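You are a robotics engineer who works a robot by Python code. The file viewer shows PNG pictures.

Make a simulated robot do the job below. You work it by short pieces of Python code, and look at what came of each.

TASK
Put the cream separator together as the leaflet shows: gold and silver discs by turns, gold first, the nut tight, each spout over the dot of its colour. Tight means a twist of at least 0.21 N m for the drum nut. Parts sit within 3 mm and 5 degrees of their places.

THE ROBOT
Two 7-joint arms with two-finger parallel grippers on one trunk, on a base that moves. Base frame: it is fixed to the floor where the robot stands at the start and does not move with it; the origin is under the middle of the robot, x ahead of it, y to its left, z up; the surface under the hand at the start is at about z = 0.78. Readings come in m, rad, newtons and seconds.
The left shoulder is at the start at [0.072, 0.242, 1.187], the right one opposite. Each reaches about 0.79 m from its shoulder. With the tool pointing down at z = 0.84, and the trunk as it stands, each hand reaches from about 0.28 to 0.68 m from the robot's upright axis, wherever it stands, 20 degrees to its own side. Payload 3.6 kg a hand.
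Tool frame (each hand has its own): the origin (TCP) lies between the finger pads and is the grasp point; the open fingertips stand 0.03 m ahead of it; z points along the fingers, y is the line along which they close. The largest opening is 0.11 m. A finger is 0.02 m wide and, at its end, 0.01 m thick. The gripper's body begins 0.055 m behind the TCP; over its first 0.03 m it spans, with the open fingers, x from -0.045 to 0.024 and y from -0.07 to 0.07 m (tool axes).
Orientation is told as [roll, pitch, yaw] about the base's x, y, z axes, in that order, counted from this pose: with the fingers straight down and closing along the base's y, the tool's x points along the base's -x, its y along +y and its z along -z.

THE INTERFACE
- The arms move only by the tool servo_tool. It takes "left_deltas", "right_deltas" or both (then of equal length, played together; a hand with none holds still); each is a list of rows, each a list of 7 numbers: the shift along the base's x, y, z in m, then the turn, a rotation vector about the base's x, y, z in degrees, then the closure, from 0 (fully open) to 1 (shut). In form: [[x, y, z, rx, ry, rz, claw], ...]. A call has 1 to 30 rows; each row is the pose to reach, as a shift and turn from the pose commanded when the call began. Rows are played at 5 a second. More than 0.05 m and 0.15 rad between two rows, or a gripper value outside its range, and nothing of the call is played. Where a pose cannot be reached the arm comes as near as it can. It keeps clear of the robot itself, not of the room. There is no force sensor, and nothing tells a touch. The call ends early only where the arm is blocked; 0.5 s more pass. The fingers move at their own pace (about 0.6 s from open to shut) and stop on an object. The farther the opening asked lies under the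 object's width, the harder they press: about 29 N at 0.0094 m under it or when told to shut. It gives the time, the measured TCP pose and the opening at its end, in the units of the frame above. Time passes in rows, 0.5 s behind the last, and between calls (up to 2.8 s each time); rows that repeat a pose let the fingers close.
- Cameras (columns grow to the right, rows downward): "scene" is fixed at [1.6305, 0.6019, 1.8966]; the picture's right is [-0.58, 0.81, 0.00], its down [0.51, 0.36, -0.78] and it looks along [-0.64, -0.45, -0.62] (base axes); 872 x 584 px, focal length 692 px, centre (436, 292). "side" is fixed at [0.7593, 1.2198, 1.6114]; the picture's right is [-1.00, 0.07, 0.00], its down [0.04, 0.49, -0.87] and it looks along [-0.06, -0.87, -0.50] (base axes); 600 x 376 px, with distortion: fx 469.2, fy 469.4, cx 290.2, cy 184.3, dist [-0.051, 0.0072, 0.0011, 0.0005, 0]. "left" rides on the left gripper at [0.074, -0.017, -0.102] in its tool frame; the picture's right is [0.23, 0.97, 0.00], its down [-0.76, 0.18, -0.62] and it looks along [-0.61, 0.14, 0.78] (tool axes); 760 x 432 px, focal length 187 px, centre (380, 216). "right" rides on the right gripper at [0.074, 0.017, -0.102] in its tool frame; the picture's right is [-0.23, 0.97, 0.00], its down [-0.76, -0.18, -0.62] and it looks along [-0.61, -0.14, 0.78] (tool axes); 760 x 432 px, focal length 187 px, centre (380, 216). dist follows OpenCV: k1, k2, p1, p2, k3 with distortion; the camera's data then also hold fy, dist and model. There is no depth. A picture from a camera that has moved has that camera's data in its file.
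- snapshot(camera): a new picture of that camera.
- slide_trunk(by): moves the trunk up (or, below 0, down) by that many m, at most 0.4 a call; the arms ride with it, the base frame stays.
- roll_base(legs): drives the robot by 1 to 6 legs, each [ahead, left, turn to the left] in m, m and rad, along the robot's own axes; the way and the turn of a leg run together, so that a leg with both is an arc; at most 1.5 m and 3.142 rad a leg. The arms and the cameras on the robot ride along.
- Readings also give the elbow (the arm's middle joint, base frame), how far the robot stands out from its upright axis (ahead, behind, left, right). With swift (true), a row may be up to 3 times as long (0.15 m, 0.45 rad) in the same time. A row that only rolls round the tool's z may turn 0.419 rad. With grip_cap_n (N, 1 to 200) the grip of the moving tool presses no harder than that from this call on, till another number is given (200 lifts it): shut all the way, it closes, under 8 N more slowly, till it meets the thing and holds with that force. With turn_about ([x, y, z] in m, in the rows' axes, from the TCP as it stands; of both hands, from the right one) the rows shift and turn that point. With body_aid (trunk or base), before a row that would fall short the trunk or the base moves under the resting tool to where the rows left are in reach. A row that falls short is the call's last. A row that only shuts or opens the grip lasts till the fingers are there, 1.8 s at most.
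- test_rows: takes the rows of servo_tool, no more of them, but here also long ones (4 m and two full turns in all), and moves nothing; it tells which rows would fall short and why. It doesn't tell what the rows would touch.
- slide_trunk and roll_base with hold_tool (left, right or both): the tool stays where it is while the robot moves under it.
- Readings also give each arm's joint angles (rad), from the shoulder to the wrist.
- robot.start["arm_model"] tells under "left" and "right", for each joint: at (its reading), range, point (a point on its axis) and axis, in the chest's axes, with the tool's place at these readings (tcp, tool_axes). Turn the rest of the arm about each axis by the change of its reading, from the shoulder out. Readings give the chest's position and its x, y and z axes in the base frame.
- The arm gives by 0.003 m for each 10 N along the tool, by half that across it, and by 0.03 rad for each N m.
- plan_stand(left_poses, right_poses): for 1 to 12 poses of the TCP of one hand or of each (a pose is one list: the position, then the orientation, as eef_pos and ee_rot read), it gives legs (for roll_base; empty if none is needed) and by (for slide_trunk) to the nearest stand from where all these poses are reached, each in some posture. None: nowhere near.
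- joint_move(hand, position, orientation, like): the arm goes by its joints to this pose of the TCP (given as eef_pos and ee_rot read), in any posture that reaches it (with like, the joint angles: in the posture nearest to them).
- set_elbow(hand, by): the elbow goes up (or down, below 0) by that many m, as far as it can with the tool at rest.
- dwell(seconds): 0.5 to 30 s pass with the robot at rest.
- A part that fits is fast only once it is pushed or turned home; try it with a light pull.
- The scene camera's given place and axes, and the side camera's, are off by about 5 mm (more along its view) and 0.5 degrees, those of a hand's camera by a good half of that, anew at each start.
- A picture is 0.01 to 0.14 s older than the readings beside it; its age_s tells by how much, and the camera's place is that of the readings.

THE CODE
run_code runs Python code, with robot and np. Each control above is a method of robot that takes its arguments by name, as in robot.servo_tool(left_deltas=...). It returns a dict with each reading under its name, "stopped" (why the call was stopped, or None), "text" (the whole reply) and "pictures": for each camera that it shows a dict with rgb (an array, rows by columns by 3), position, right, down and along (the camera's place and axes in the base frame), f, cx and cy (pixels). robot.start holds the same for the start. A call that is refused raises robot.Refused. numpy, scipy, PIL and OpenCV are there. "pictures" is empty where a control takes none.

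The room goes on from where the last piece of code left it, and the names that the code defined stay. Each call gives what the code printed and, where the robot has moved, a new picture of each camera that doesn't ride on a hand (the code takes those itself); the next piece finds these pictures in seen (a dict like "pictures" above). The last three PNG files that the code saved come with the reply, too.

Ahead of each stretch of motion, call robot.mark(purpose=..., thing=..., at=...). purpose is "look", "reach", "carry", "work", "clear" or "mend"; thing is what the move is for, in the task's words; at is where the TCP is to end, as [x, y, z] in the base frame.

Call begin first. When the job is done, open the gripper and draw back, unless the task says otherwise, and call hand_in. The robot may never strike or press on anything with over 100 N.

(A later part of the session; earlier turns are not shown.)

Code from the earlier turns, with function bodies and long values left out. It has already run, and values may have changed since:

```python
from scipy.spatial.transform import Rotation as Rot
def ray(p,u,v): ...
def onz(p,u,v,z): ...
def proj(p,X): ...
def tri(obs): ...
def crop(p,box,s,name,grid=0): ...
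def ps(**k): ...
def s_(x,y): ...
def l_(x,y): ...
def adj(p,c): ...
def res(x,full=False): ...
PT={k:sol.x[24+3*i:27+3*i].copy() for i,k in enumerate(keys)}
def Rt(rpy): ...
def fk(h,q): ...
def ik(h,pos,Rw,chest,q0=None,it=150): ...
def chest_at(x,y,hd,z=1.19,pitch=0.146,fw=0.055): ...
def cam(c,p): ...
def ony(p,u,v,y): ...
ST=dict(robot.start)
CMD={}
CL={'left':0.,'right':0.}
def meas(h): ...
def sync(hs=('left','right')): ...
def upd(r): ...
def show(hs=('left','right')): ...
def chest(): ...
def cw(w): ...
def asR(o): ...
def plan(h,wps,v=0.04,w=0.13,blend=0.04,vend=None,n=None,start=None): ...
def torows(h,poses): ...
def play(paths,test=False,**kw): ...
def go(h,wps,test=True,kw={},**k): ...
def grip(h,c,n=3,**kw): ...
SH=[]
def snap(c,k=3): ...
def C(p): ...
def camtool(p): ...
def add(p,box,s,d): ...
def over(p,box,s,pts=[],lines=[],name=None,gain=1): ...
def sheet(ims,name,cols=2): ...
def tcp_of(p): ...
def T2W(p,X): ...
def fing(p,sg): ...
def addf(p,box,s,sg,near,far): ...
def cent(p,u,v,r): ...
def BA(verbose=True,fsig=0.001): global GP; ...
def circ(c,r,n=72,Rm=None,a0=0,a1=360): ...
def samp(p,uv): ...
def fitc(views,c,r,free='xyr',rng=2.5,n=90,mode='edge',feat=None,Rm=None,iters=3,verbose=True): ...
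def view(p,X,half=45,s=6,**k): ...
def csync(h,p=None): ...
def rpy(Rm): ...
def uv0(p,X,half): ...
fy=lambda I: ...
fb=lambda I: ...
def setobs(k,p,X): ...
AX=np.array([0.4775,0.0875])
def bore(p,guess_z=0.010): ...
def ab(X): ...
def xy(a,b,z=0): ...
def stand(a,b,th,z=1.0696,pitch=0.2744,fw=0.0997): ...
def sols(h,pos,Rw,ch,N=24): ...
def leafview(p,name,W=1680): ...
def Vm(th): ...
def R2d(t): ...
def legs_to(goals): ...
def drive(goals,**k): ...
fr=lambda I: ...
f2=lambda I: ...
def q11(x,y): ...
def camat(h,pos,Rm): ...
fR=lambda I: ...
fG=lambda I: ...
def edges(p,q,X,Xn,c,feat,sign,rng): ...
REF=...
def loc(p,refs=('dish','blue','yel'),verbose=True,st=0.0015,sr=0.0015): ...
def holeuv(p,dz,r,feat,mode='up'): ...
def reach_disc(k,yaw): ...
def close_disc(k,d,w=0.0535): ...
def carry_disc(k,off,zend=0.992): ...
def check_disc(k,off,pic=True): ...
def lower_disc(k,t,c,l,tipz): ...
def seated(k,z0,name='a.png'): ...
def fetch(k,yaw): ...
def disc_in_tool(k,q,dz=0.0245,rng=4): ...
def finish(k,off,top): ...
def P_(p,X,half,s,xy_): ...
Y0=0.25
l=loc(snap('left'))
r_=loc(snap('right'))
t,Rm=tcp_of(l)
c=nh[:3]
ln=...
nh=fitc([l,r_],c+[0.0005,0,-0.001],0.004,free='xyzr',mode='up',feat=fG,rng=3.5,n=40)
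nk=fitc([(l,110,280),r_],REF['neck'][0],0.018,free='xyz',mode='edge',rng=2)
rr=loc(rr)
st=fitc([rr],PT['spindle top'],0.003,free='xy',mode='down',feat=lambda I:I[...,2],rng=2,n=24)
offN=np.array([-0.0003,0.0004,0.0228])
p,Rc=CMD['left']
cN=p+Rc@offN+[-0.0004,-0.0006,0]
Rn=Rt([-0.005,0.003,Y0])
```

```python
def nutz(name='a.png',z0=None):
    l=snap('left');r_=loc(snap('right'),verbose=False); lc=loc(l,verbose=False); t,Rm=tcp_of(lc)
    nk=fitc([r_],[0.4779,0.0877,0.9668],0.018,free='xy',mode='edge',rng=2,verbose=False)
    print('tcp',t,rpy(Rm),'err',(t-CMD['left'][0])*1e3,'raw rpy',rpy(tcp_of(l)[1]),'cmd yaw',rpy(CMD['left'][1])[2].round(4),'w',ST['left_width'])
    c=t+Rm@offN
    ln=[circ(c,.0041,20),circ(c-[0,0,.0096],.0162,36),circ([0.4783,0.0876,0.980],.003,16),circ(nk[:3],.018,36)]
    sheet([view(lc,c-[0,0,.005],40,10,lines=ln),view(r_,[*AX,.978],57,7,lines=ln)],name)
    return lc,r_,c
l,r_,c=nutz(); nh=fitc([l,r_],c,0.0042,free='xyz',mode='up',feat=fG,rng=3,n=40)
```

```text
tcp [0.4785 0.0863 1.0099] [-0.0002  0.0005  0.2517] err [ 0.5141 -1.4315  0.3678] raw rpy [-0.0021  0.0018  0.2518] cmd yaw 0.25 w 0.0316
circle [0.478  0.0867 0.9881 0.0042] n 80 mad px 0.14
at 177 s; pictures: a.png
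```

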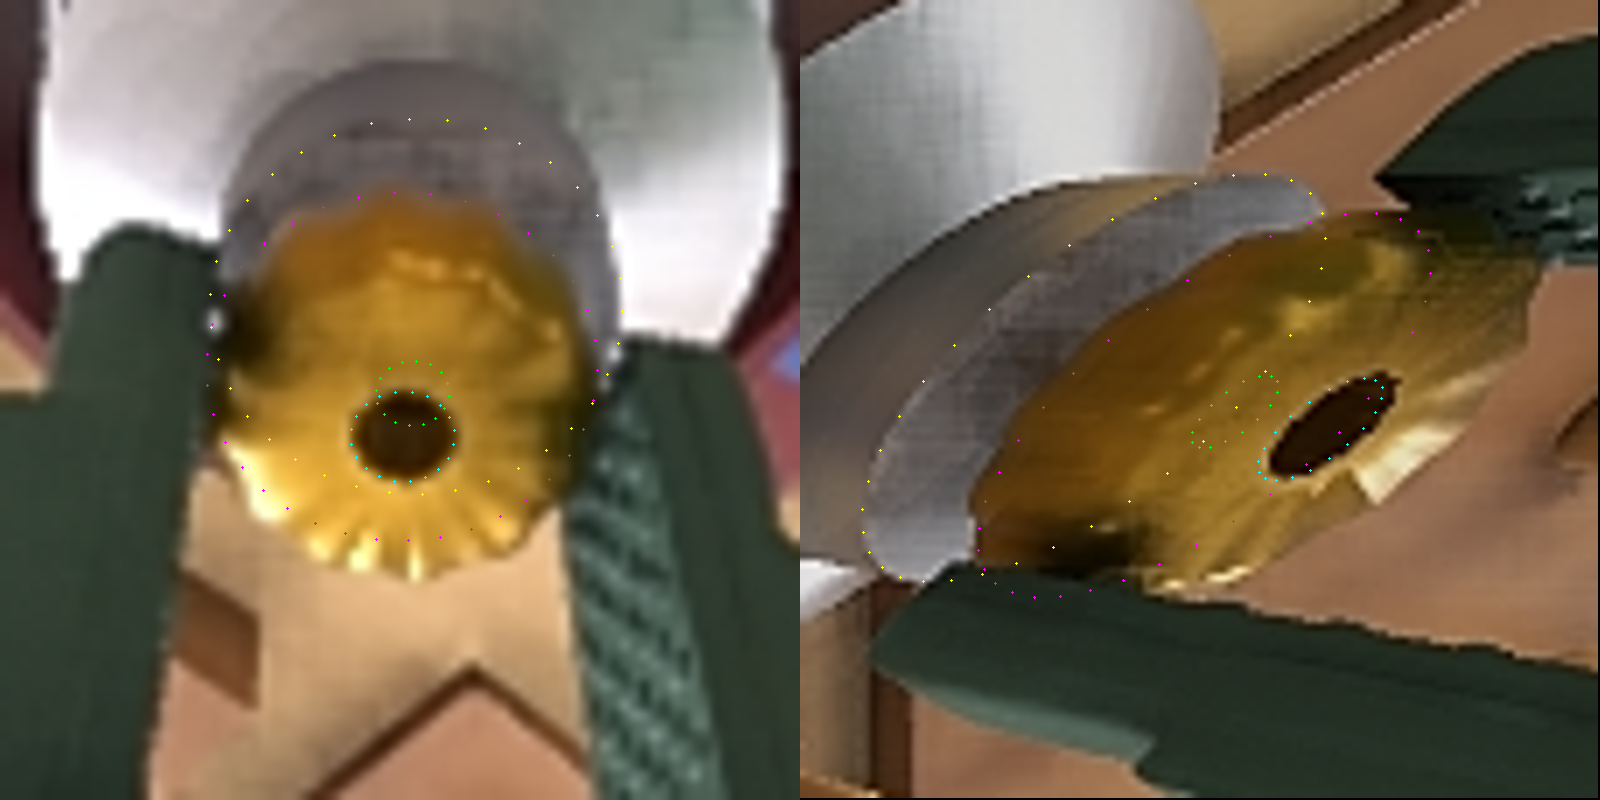

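```python
robot.mark(purpose='work',thing='drum nut',at=[*AX,0.999])
p,Rc=CMD['left']; cN=p+Rc@offN+[0.0001,0.0006,0]; YAW=Y0
def screw(dy,dz,step=0.3,tilt=None,claw=None,dz0=0.0,**kw):
    global cN,YAW
    p,Rc=CMD['left']; t0=rpy(Rc)[:2]; t1=t0 if tilt is None else np.array(tilt); c=CL['left'] if claw is None else claw
    for st in (step,0.14):
        n=max(2,int(np.ceil(abs(dy)/st+1.2))); wt=np.minimum(1,np.minimum((np.arange(n)+1)/1.6,(n-np.arange(n))/2.0)); s=np.cumsum(wt)/wt.sum()
        rows=[]
        for i,f in enumerate(s):
            Rn=Rt([*(t0+(t1-t0)*f),YAW+dy*f]); rows.append((cN+[0,0,dz*f+dz0*min(1,(i+1)/2)]-Rn@offN,Rn,c))
        try: play({'left':rows},**kw); break
        except robot.Refused as e:
            print('refused',e)
            if st==0.14: raise
    cN=cN+[0,0,dz+dz0]; YAW+=dy
screw(-3.1,-0.002,tilt=(-0.001,0.001),dz0=-0.0012); show(['left'])
```

```text
left [0.4775, 0.0876, 1.007] [-0.001, -0.008, -2.854] w 0.0308 err mm [-0.9 -1.6  0.7] q [1.95, -0.016, -1.26, 1.559, 2.588, -2.393, 0.26]
at 180 s; pictures: scene, side
```

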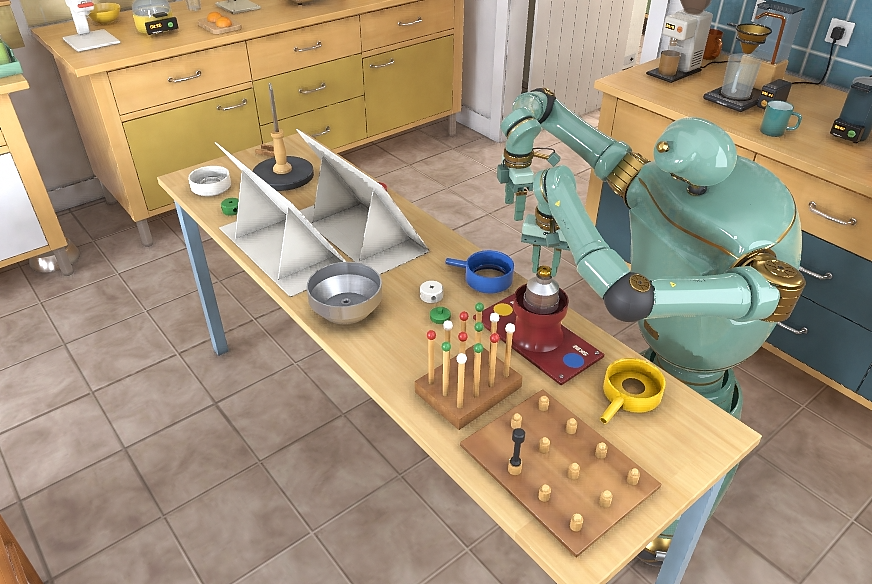

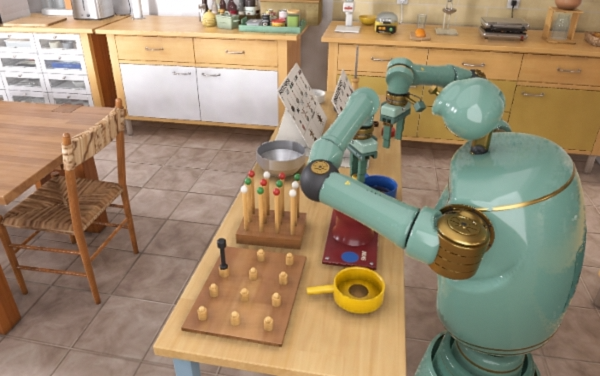

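```python
l,r_,c=nutz(); nh=fitc([l,r_],c,0.0042,free='xyz',mode='up',feat=fG,rng=3,n=40)
```

```text
tcp [0.4795 0.0879 1.0084] [-0.0052 -0.0086 -2.8487] err [ 1.176  -1.2248  2.1042] raw rpy [-0.0027 -0.0078 -2.8525] cmd yaw -2.85 w 0.0308
circle [0.477  0.087  0.9858 0.0042] n 68 mad px 0.12
at 180 s; pictures: a.png
```

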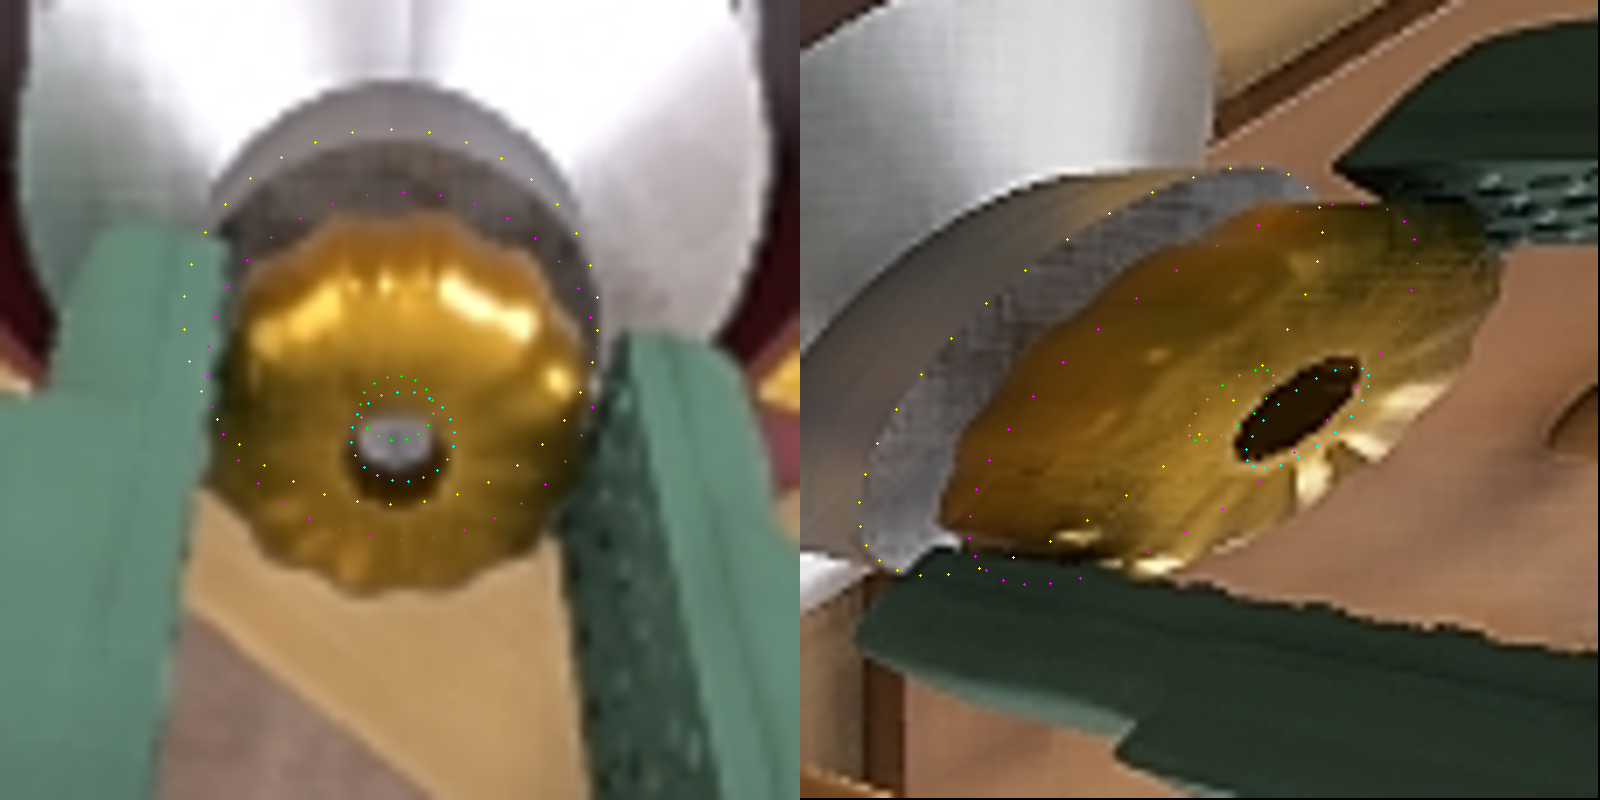

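```python
print('elbow',ST['left_elbow'],'cN',cN)
def holez(r_,z0):
    x=fitc([r_],[0.4776,0.0874,z0],0.0042,free='xz',mode='up',feat=fG,rng=4,n=40,verbose=False)
    x=fitc([r_],x[:3],0.0042,free='xz',mode='up',feat=fG,rng=2,n=40,verbose=False)
    return proj(C({**r_,**r_['raw']}),[x[:3]])[0] if False else proj(C(r_),[x[:3]])[0],x
RS=[p for p in SH if p['name']=='right'][-3:]
for p_,z0 in zip(RS,(0.9968,0.988,0.9858)):
    q_=dict(p_); q_.update({k_:r_[k_] for k_ in('position','right','down','along','raw')}); print(holez(q_,z0), fitc([q_],[0.4779,0.0877,0.9668],0.018,free='xy',mode='edge',rng=2,verbose=False))
t,Rm=tcp_of(l); print('in tool',Rm.T@(nh[:3]-t))
```

```text
elbow [0.6189, 0.326, 1.1096] cN [0.4782 0.0887 0.9835]
(array([724.2571,  93.5944]), array([0.4766, 0.0874, 0.9985, 0.0042])) [0.4778 0.0881 0.9668 0.018 ]
(array([700.0439,  94.0064]), array([0.4789, 0.0874, 0.9871, 0.0042])) [0.4777 0.0879 0.9668 0.018 ]
(array([695.9397,  92.5749]), array([0.4778, 0.0874, 0.9852, 0.0042])) [0.4782 0.0881 0.9668 0.018 ]
in tool [-0.0025  0.0003  0.0226]
at 180 s; pictures: none, as the robot has not moved
```

```python
offN=np.array([-0.0023,0.0003,0.0226]); cN=np.r_[0.4775,0.0884,cN[2]+0.0002]
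ok=play({'left':[(cN-Rt([0,0,YAW+d_])@offN,Rt([0,0,YAW+d_]),CL['left']) for d_ in np.linspace(-0.2,-2.6,13)]},test=True)
assert ok
screw(-2.6,-0.0013); show(['left']); print(ST['left_elbow'])
```

```text
test: every row is in reach
left [0.4757, 0.0872, 1.0065] [0.003, 0.003, 0.832] w 0.0308 err mm [-0.5  0.7  1.5] q [1.941, -0.031, -1.244, 1.553, 2.597, -2.428, -2.306]
[0.6146, 0.3206, 1.1036]
at 182 s; pictures: scene, side
```

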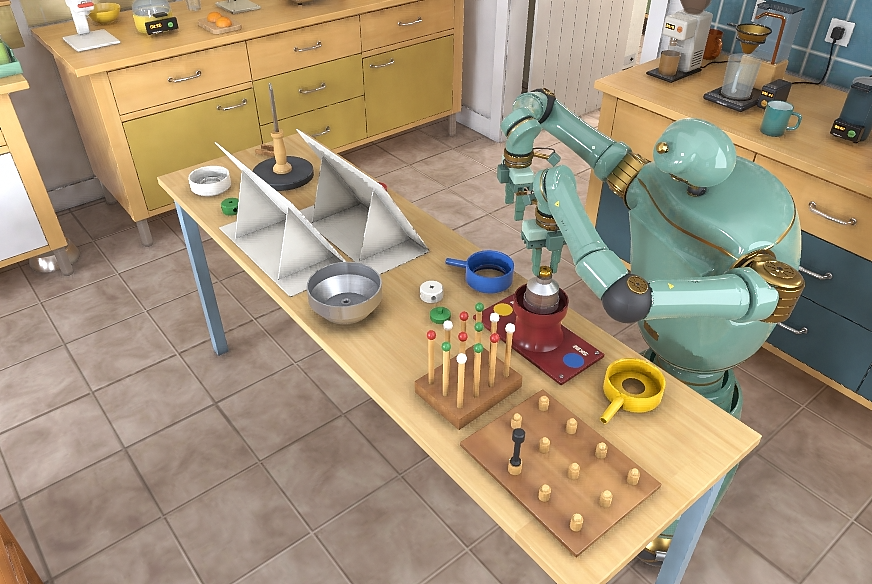

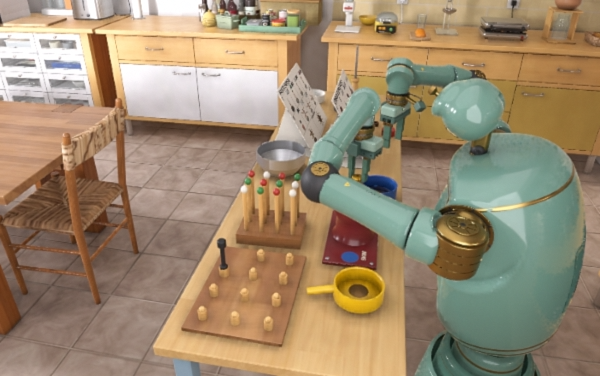

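```python
l,r_,c=nutz(); nh=fitc([l,r_],c,0.0042,free='xyz',mode='up',feat=fG,rng=3,n=40); t,Rm=tcp_of(l); print('in tool',Rm.T@(nh[:3]-t)); print(holez(r_,0.984))
```

```text
tcp [0.476  0.085  1.0063] [ 0.0028 -0.0012  0.8329] err [-0.1968 -1.5317  1.3064] raw rpy [0.0025 0.0009 0.8321] cmd yaw 0.8332 w 0.0308
circle [0.4773 0.0871 0.985  0.0042] n 71 mad px 0.16
in tool [-0.0024  0.0004  0.0214]
(array([693.5513,  92.9931]), array([0.4777, 0.0874, 0.9846, 0.0042]))
at 182 s; pictures: a.png
```

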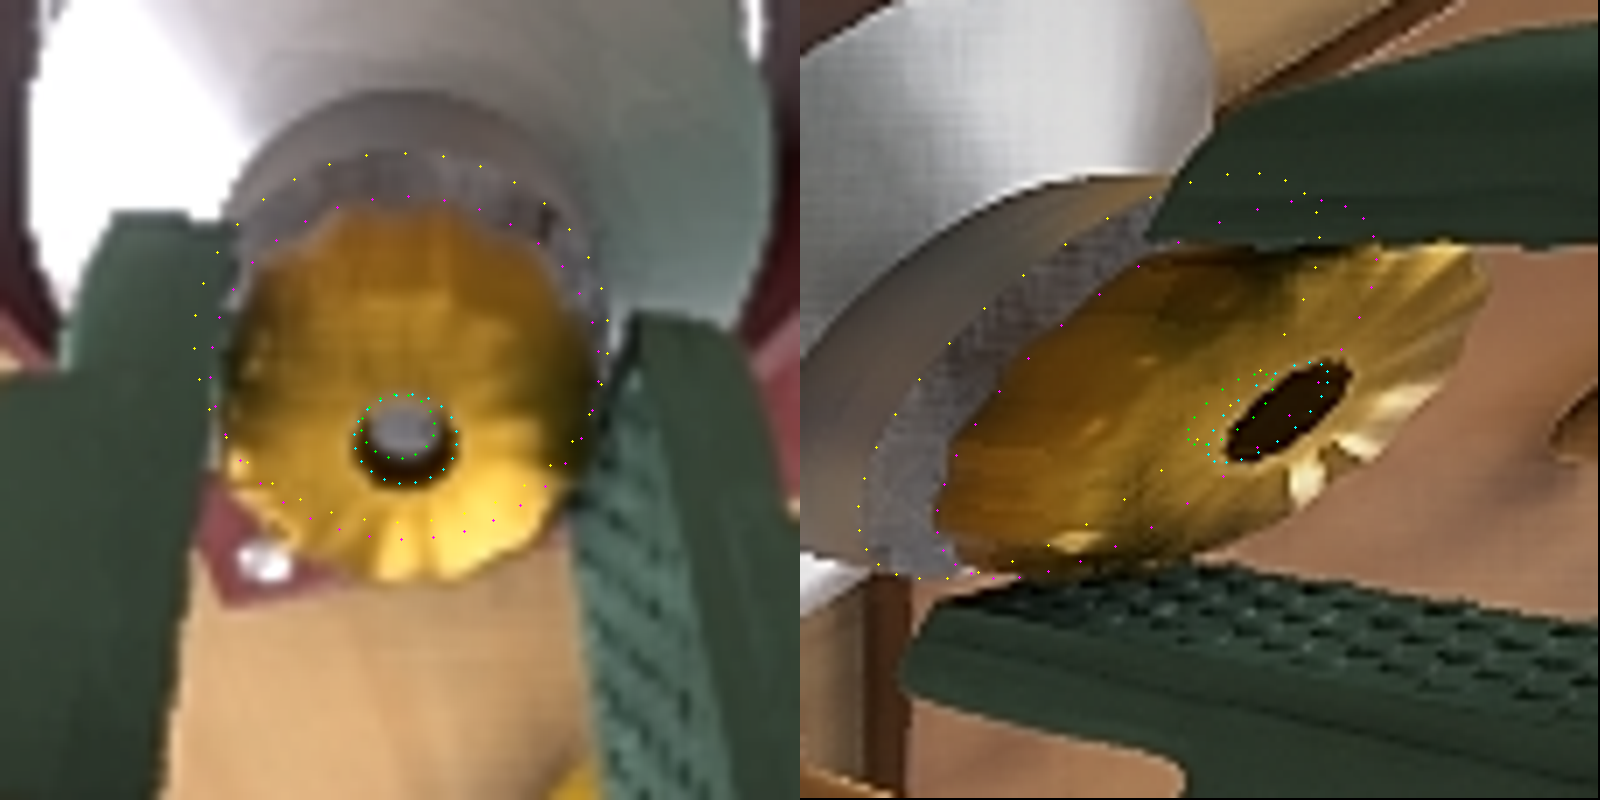

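```python
LOBE=2*np.pi/12
def rewind(dy,zN,w=0.0278):
    global cN,YAW,offN
    p,Rc=CMD['left']; t0=rpy(Rc)[:2]; c0=p.copy(); offN=np.array([-0.0002,0.0004,0.0226]); cN=np.array([0.4771,0.0887,zN+0.0003])
    n=int(np.ceil(dy/0.4+1.0)); wt=np.minimum(1,np.minimum((np.arange(n)+1)/1.6,(n-np.arange(n))/1.6)); s=np.cumsum(wt)/wt.sum()
    rows=[(p,Rc,cw(0.043))]
    for f in s:
        Rn=Rt([*t0,YAW+dy*f]); pe=cN-Rn@offN; g=min(1,f*4); rows.append((c0+(pe-c0)*g,Rn,cw(0.043)))
    rows+=[(rows[-1][0],rows[-1][1],cw(0.043)),(rows[-1][0],rows[-1][1],cw(w))]
    assert play({'left':rows},test=True)
    play({'left':rows}); YAW+=dy
rewind(10*LOBE,0.9846); show(['left']); print(ST['left_elbow'])
assert 0.029<ST['left_width']<0.033
dy=-11*LOBE
assert play({'left':[(cN-Rt([0,0,YAW+d_])@offN,Rt([0,0,YAW+d_]),CL['left']) for d_ in np.linspace(-0.2,dy,28)]},test=True)
screw(dy,-0.0021,step=0.34); show(['left']); print(ST['left_elbow'])
```

```text
test: left hand would fall short: row 10, 11, 12, 13, 14, 15, 16 (row 10: joint 6, 7 at its end (1 is at the shoulder); short by 0.001 m and 2.025 rad; another posture of the arm reaches the last pose; with body_aid the robot looks for a place from which the rows are in reach)
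Traceback (most recent call last):
  File "code119", line 13, in <module>
    rewind(10*LOBE,0.9846); show(['left']); print(ST['left_elbow'])
    ~~~~~~^^^^^^^^^^^^^^^^
  File "code119", line 11, in rewind
    assert play({'left':rows},test=True)
           ~~~~^^^^^^^^^^^^^^^^^^^^^^^^^
AssertionError
at 182 s; pictures: scene, side
```

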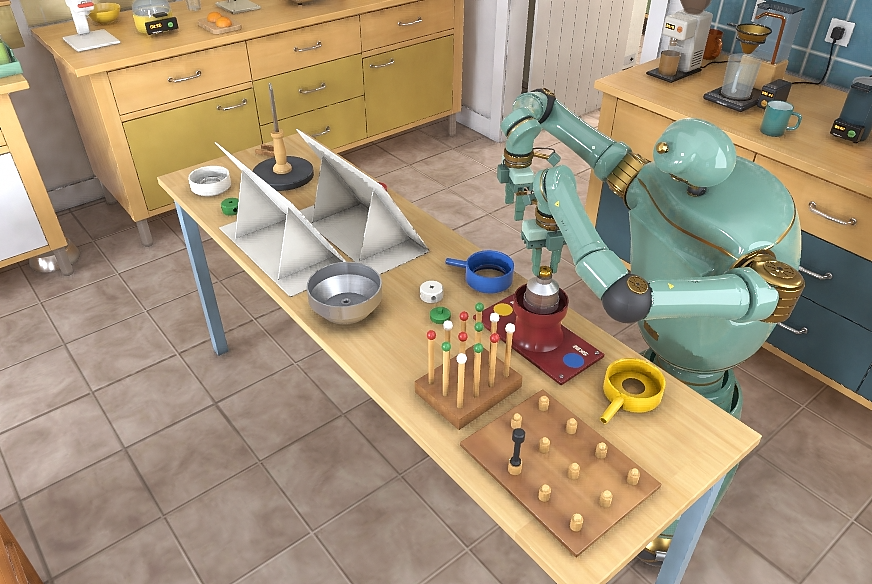

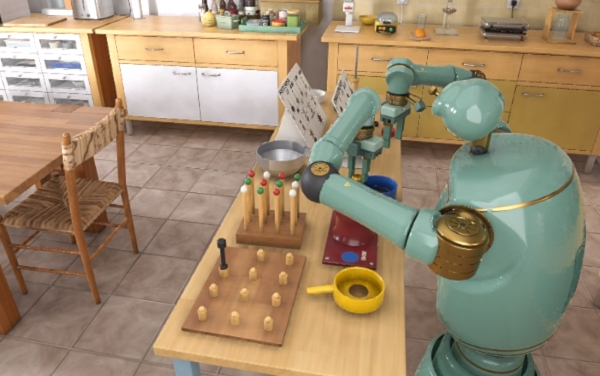

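```python
l,r_,c=nutz(); nh=fitc([l,r_],c,0.0042,free='xyz',mode='up',feat=fG,rng=3,n=40); t,Rm=tcp_of(l); print('in tool',Rm.T@(nh[:3]-t)); print(holez(r_,0.9825))
```

```text
tcp [0.476  0.085  1.0064] [ 0.0029 -0.0012  0.8328] err [-0.2013 -1.5377  1.361 ] raw rpy [0.0025 0.0009 0.8321] cmd yaw 0.8332 w 0.0308
circle [0.4773 0.0871 0.985  0.0042] n 70 mad px 0.18
in tool [-0.0024  0.0004  0.0214]
(array([693.5515,  93.0228]), array([0.4776, 0.0874, 0.9847, 0.0042]))
at 182 s; pictures: a.png
```

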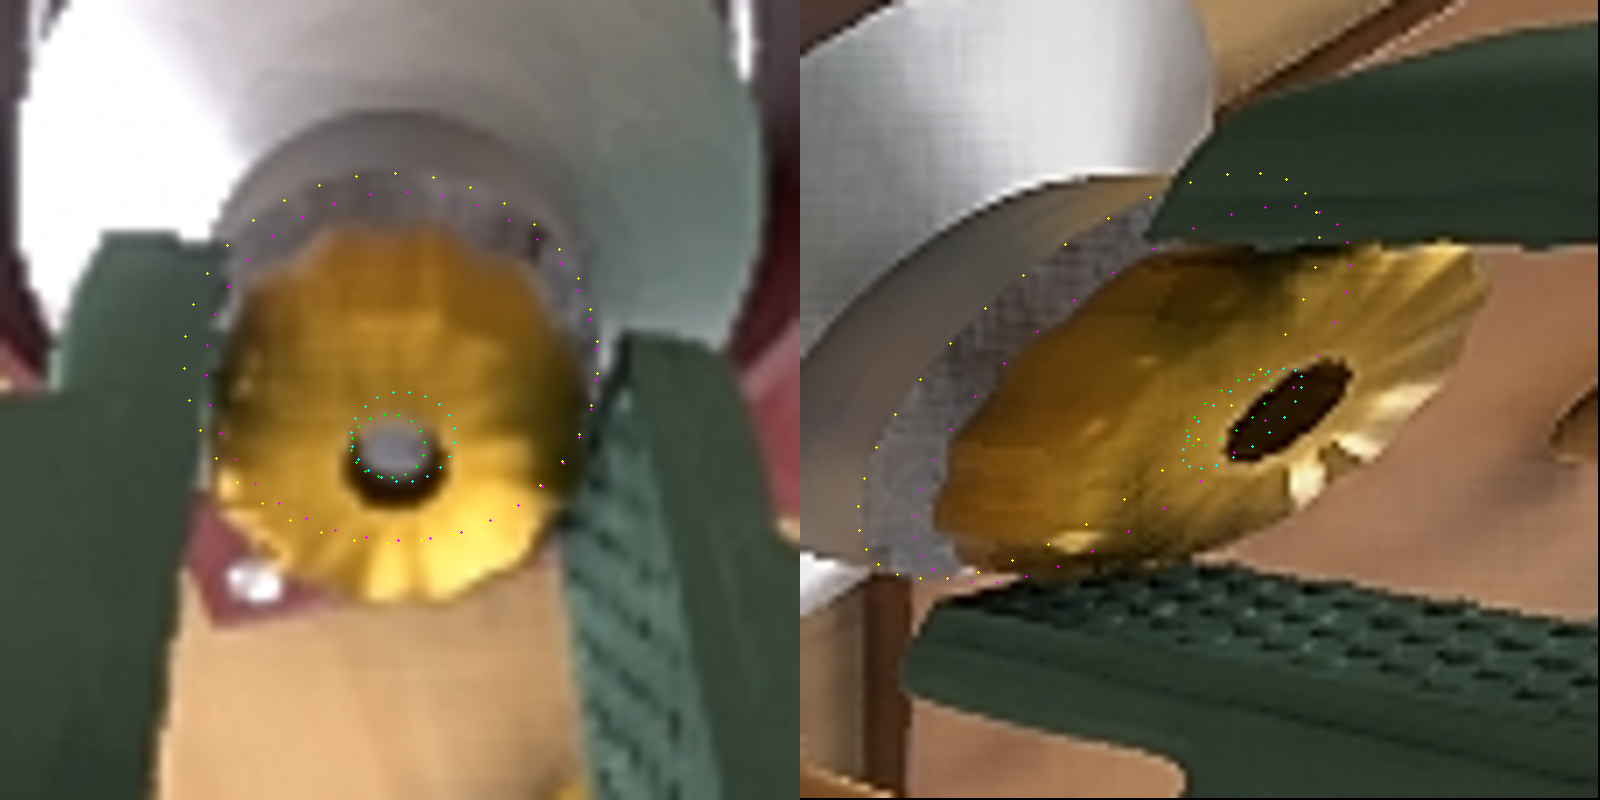

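```python
def torows(h,poses):
    p,Rc=CMD[h]; out=[]; prev=np.zeros(3)
    for a,b,c in poses:
        v=Rot.from_matrix(b@Rc.T).as_rotvec(); n=np.linalg.norm(v)
        if n>1e-6:
            v2=v*(1-2*np.pi/n)
            if np.linalg.norm(v2-prev)<np.linalg.norm(v-prev): v=v2
        prev=v; out.append([*map(float,a-p),*map(float,np.degrees(v)),float(np.clip(c,0,1))])
    return out
rewind(10*LOBE,0.9846); show(['left']); print(ST['left_elbow'])
assert 0.029<ST['left_width']<0.033
dy=-11*LOBE
assert play({'left':[(cN-Rt([0,0,YAW+d_])@offN,Rt([0,0,YAW+d_]),CL['left']) for d_ in np.linspace(-0.2,dy,28)]},test=True)
screw(dy,-0.0021,step=0.34); show(['left']); print(ST['left_elbow'])
```

```text
test: every row is in reach
left [0.4773, 0.0874, 1.0062] [-0.001, -0.003, -0.21] w 0.0308 err mm [ 0.5 -1.  -1.3] q [2.496, -0.016, -1.869, 1.562, 2.712, -1.585, 2.253]
[0.5719, 0.3588, 1.2493]
test: every row is in reach
left [0.4756, 0.0886, 1.0059] [0.0, 0.003, 0.304] w 0.0308 err mm [-1.4  0.3  0.5] q [1.878, -0.049, -1.176, 1.56, 2.646, -2.576, -2.714]
[0.614, 0.3183, 1.0869]
at 191 s; pictures: scene, side
```

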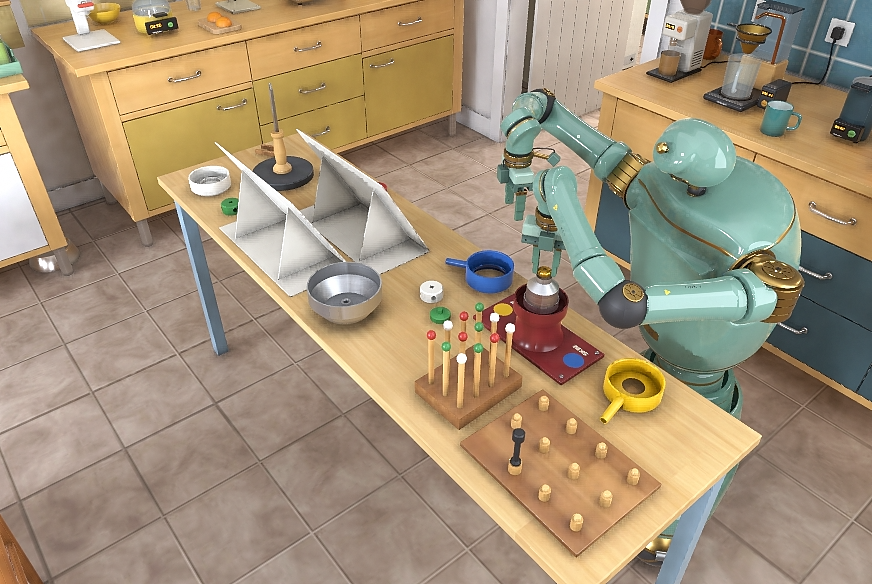

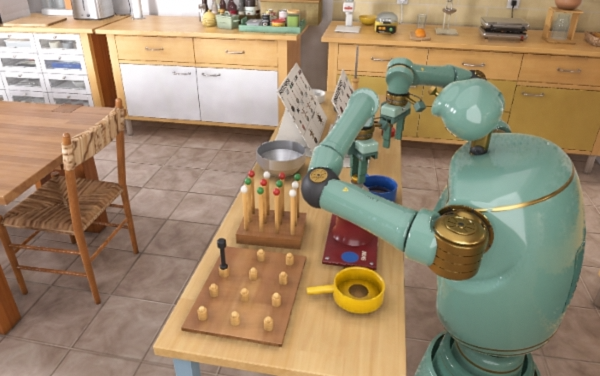

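```python
l,r_,c=nutz(); nh=fitc([l,r_],c,0.0042,free='xyz',mode='up',feat=fG,rng=3,n=40); t,Rm=tcp_of(l); print('in tool',Rm.T@(nh[:3]-t)); print(holez(r_,0.9825))
```

```text
tcp [0.4764 0.0863 1.0063] [ 0.0032 -0.0016  0.3069] err [-0.6743 -1.9582  0.9422] raw rpy [ 0.0007 -0.0002  0.3055] cmd yaw 0.3096 w 0.0308
circle [0.4771 0.0871 0.9839 0.0042] n 59 mad px 0.12
in tool [-0.0009  0.0004  0.0225]
(array([691.8856,  92.4135]), array([0.4776, 0.0874, 0.9835, 0.0042]))
at 191 s; pictures: a.png
```

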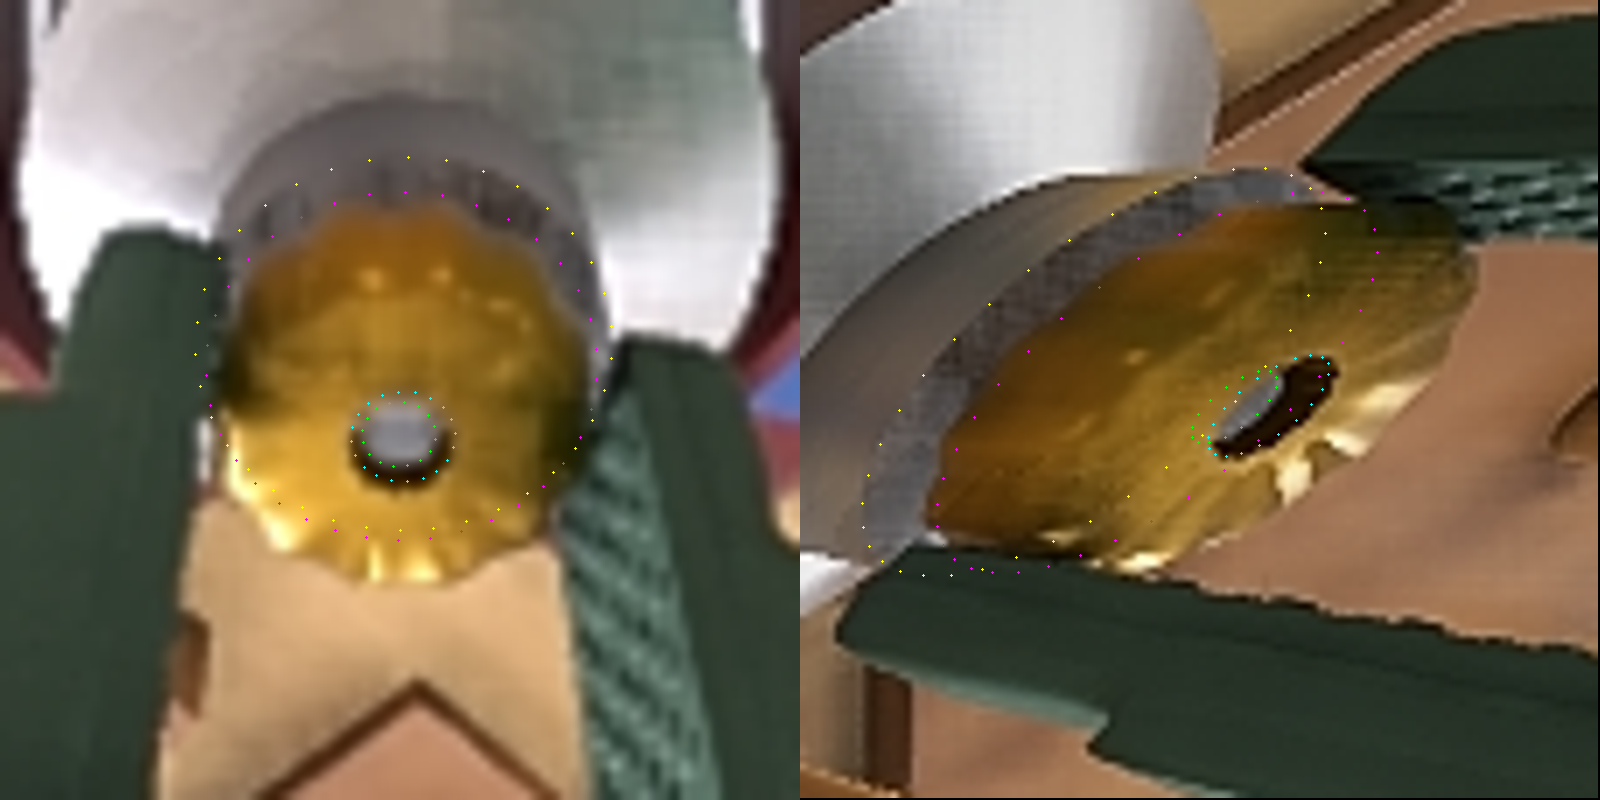

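```python
def nutrows(rows,**kw):
    """rows: (tcp pos, yaw, claw), tilt kept."""
    global YAW
    p,Rc=CMD['left']; t0=rpy(Rc)[:2]
    rr=[[*map(float,a-p),0.,0.,float(np.degrees(y-YAW)),float(c)] for a,y,c in rows]
    t=robot.test_rows(left_deltas=rr)['text']
    if 'every row' not in t: raise RuntimeError(t)
    r=robot.servo_tool(left_deltas=rr,**kw); upd(r)
    YAW=rows[-1][1]; CMD['left']=(np.array(rows[-1][0]),Rt([*t0,YAW])); CL['left']=rows[-1][2]
    if r.get('stopped') or 'short' in r['text']: print(r['text']); raise RuntimeError('ended early')
def prof(dy,st):
    n=max(2,int(np.ceil(abs(dy)/st+1.0))); wt=np.minimum(1,np.minimum((np.arange(n)+1)/1.6,(n-np.arange(n))/1.8)); return np.cumsum(wt)/wt.sum()
def tcpN(y,z): return np.r_[cN[:2],z]-Rt([0,0,y])@offN
def rewind(dy,zN,w=0.0278):
    global cN
    c0=CMD['left'][0].copy(); cN=np.array([0.4775,0.0888,zN]); rows=[(c0,YAW,cw(0.043))]
    for f in prof(dy,0.39): rows.append((c0+(tcpN(YAW+dy*f,zN)-c0)*min(1,f*4),YAW+dy*f,cw(0.043)))
    rows+=[(rows[-1][0],rows[-1][1],cw(w))]*2; nutrows(rows)
    assert 0.029<ST['left_width']<0.033, ST['left_width']
def stroke(dy,st=0.36):
    global cN
    dz=dy/(2*np.pi)*0.00125
    nutrows([(tcpN(YAW+dy*f,cN[2]+dz*f),YAW+dy*f,CL['left']) for f in prof(dy,st)]); cN=cN+[0,0,dz]
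    print('yaw err',round(float((ST['left_ee_rot'][2]-YAW+np.pi)%(2*np.pi)-np.pi),4),'w',ST['left_width'],'err',np.round((meas('left')[0]-CMD['left'][0])*1e3,1),'q7',ST['left_joint angles'][6])
print(YAW)
rewind(12*LOBE,0.9837); stroke(-12*LOBE)
rewind(12*LOBE,cN[2]); stroke(-12*LOBE)
```

```text
-5.973598775598299
yaw err -0.0036 w 0.0309 err [-1.  -0.2  0.7] q7 -2.714
yaw err -0.0066 w 0.0306 err [ 0.1 -0.2  1.3] q7 -2.712
at 209 s; pictures: scene, side
```

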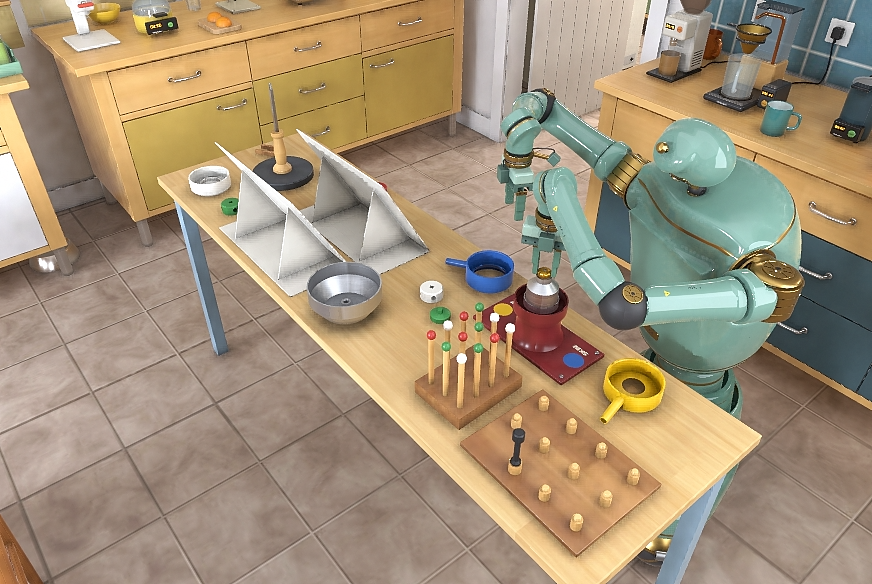

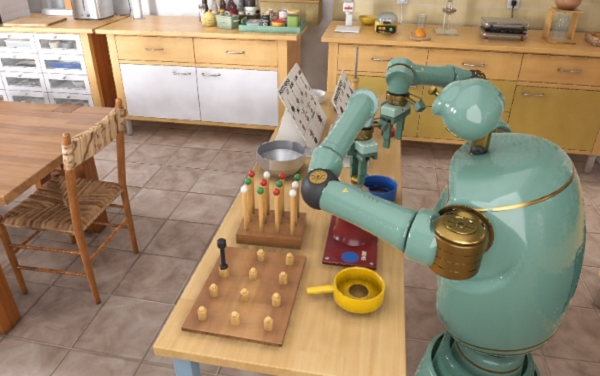

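```python
l,r_,c=nutz(); t,Rm=tcp_of(l); print(c,cN)
```

```text
tcp [0.477  0.0866 1.0049] [0.001  0.0021 0.3054] err [-0.3932 -1.7175  1.0767] raw rpy [-0.0015  0.0045  0.3045] cmd yaw 0.3096 w 0.0306
[0.4771 0.0871 0.9823] [0.4775 0.0888 0.9812]
at 209 s; pictures: a.png
```

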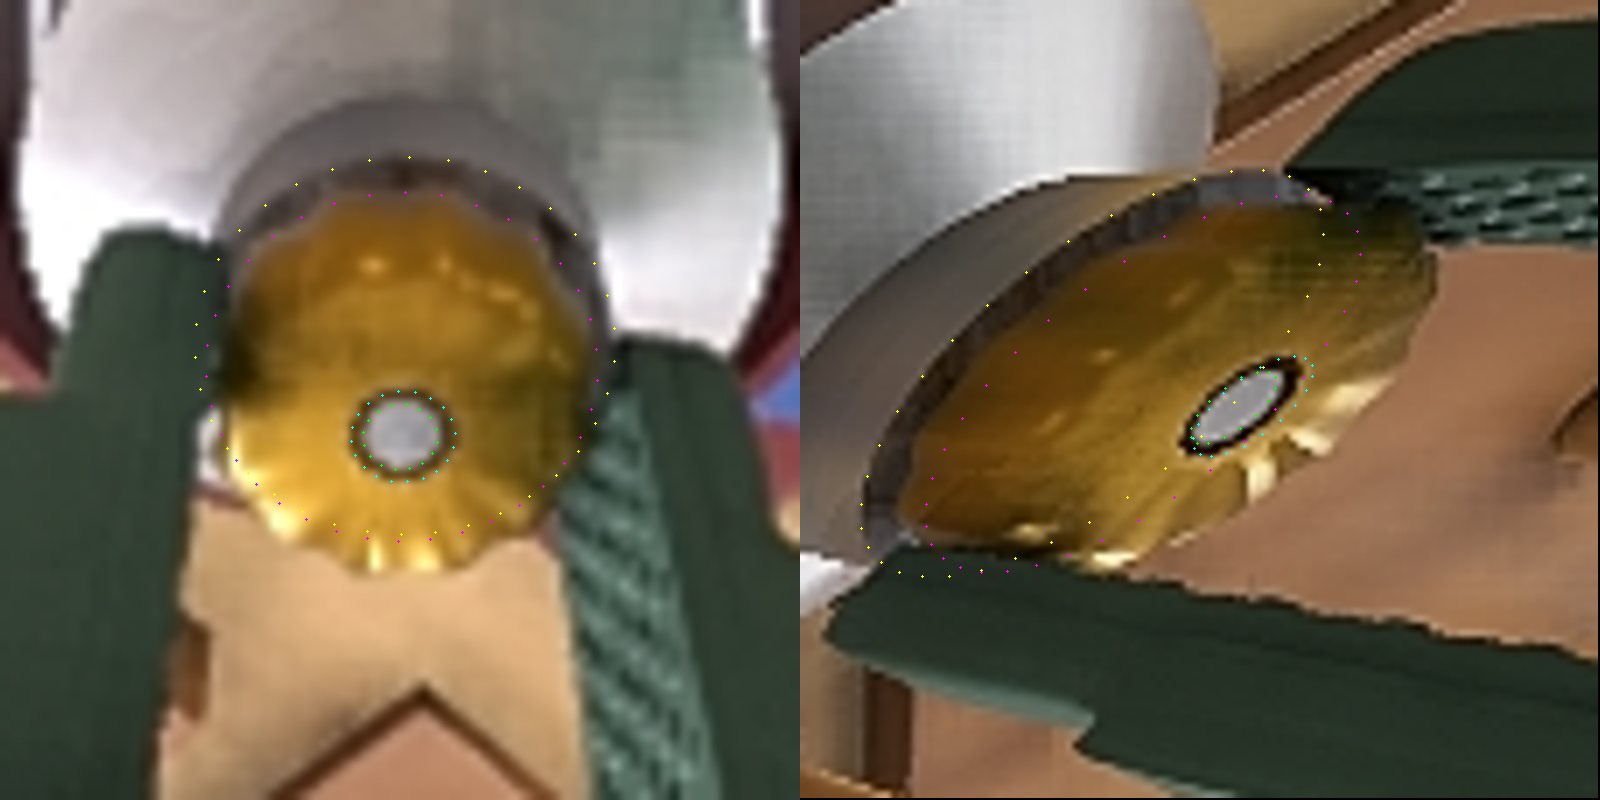

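```python
NP=[(l,r_)]
rewind(12*LOBE,cN[2]-0.0003); stroke(-12*LOBE)
```

```text
yaw err 0.0034 w 0.0311 err [-0.2 -0.3 -0.4] q7 -2.744
at 219 s; pictures: scene, side
```

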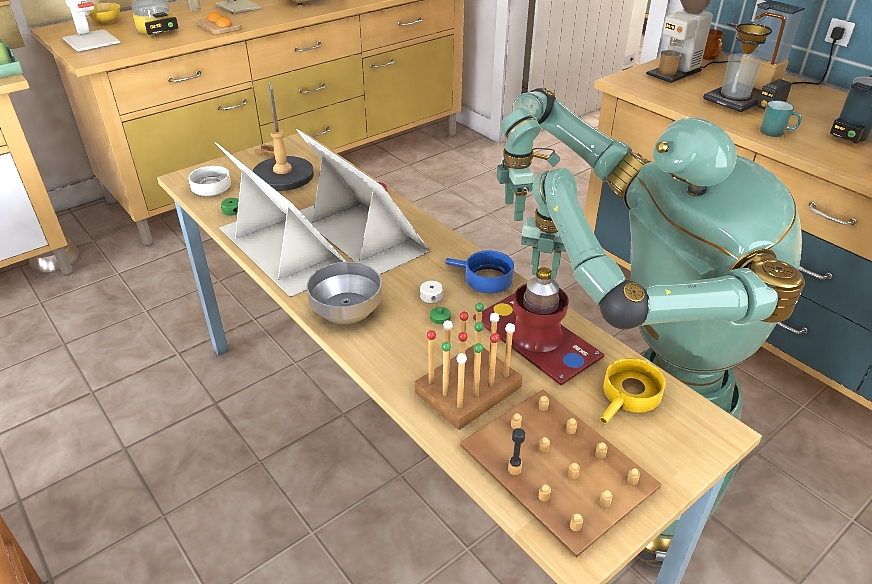

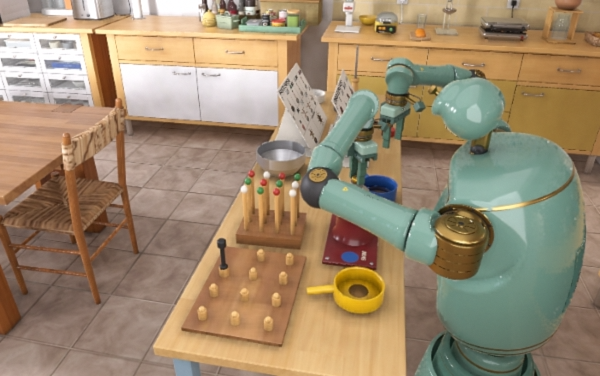

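```python
l,r_,c=nutz(); NP.append((l,r_)); print(c,cN)
sheet([over(p_[1],(632,52,722,122),9,gain=1.4) for p_ in NP[-2:]],'b.png')
```

```text
tcp [0.4778 0.0868 1.0023] [ 0.002  -0.0049  0.3141] err [ 0.3709 -1.545   0.0267] raw rpy [-0.0005 -0.0031  0.3141] cmd yaw 0.3096 w 0.0311
[0.478  0.0873 0.9797] [0.4775 0.0888 0.9797]
at 219 s; pictures: a.png, b.png
```

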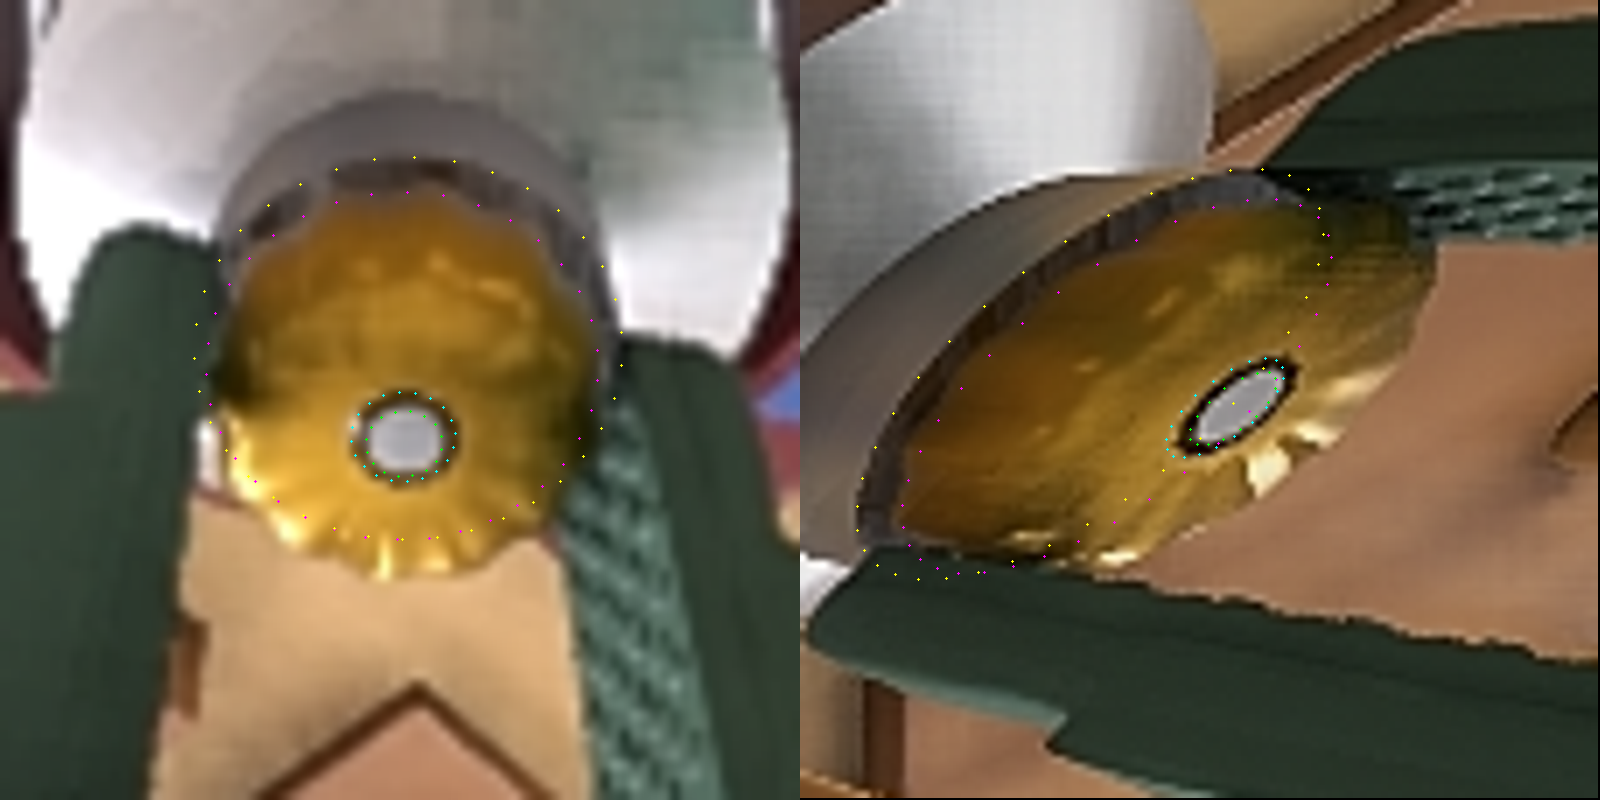

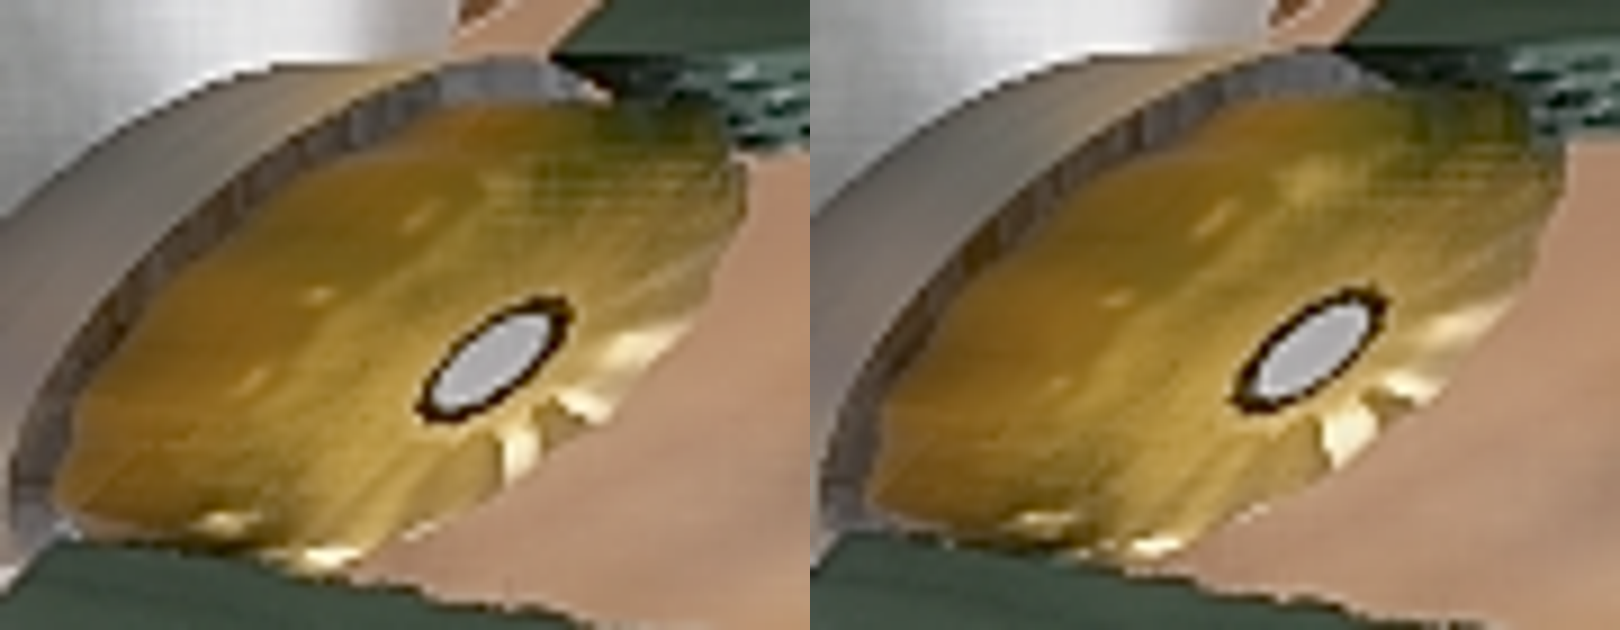

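```python
import inspect
show()
print(CMD, CL, YAW, offN, cN)
```

```text
left [0.4772, 0.0881, 1.0019] [0.001, 0.0, 0.313] w 0.0311 err mm [-0.2 -0.3 -0.4] q [1.88, -0.038, -1.199, 1.569, 2.611, -2.527, -2.744]
right [0.3349, -0.0778, 1.0355] [0.002, 0.0, -0.755] w 0.0692 err mm [-0.1  0.2  0.5] q [2.517, 1.114, -1.787, 2.121, -1.88, 2.18, -2.737]
{'left': (array([0.4774, 0.0884, 1.0023]), array([[-0.9525, -0.3047, -0.0006],
       [-0.3047,  0.9525, -0.0013],
       [ 0.001 , -0.001 , -1.    ]])), 'right': (array([ 0.335, -0.078,  1.035]), array([[-0.7317,  0.6816,  0.    ],
       [ 0.6816,  0.7317,  0.    ],
       [ 0.    ,  0.    , -1.    ]]))} {'left': 0.7472727272727273, 'right': np.float64(0.36363636363636354)} -5.973598775598299 [-0.0002  0.0004  0.0226] [0.4775 0.0888 0.9797]
at 219 s; pictures: none, as the robot has not moved
```

```python
Lb=snap('left'); Rb=snap('right')
print('before yaw',rpy(tcp_of(Lb)[1]), ST['left_ee_rot'], 'cmd', (YAW+2*np.pi))
robot.mark(purpose='work',thing='drum nut',at=[float(x) for x in CMD['left'][0]])
c0=CMD['left'][0].copy(); g=cw(0.0245); y0=YAW
nutrows([(c0,y0,g),(c0,y0,g),(c0,y0-0.03,g),(c0,y0-0.07,g),(c0,y0-0.11,g),(c0,y0-0.14,g)])
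print('yaw err',round(float((ST['left_ee_rot'][2]-YAW+np.pi)%(2*np.pi)-np.pi),4)); show(['left'])
```

```text
before yaw [-0.0005 -0.0031  0.3141] [0.001, 0.0, 0.313] cmd 0.3095865315812869
yaw err 0.0104
left [0.4776, 0.088, 1.002] [-0.002, -0.003, 0.18] w 0.0313 err mm [ 0.2 -0.4 -0.3] q [1.859, -0.044, -1.178, 1.569, 2.627, -2.576, -2.841]
at 220 s; pictures: scene, side
```

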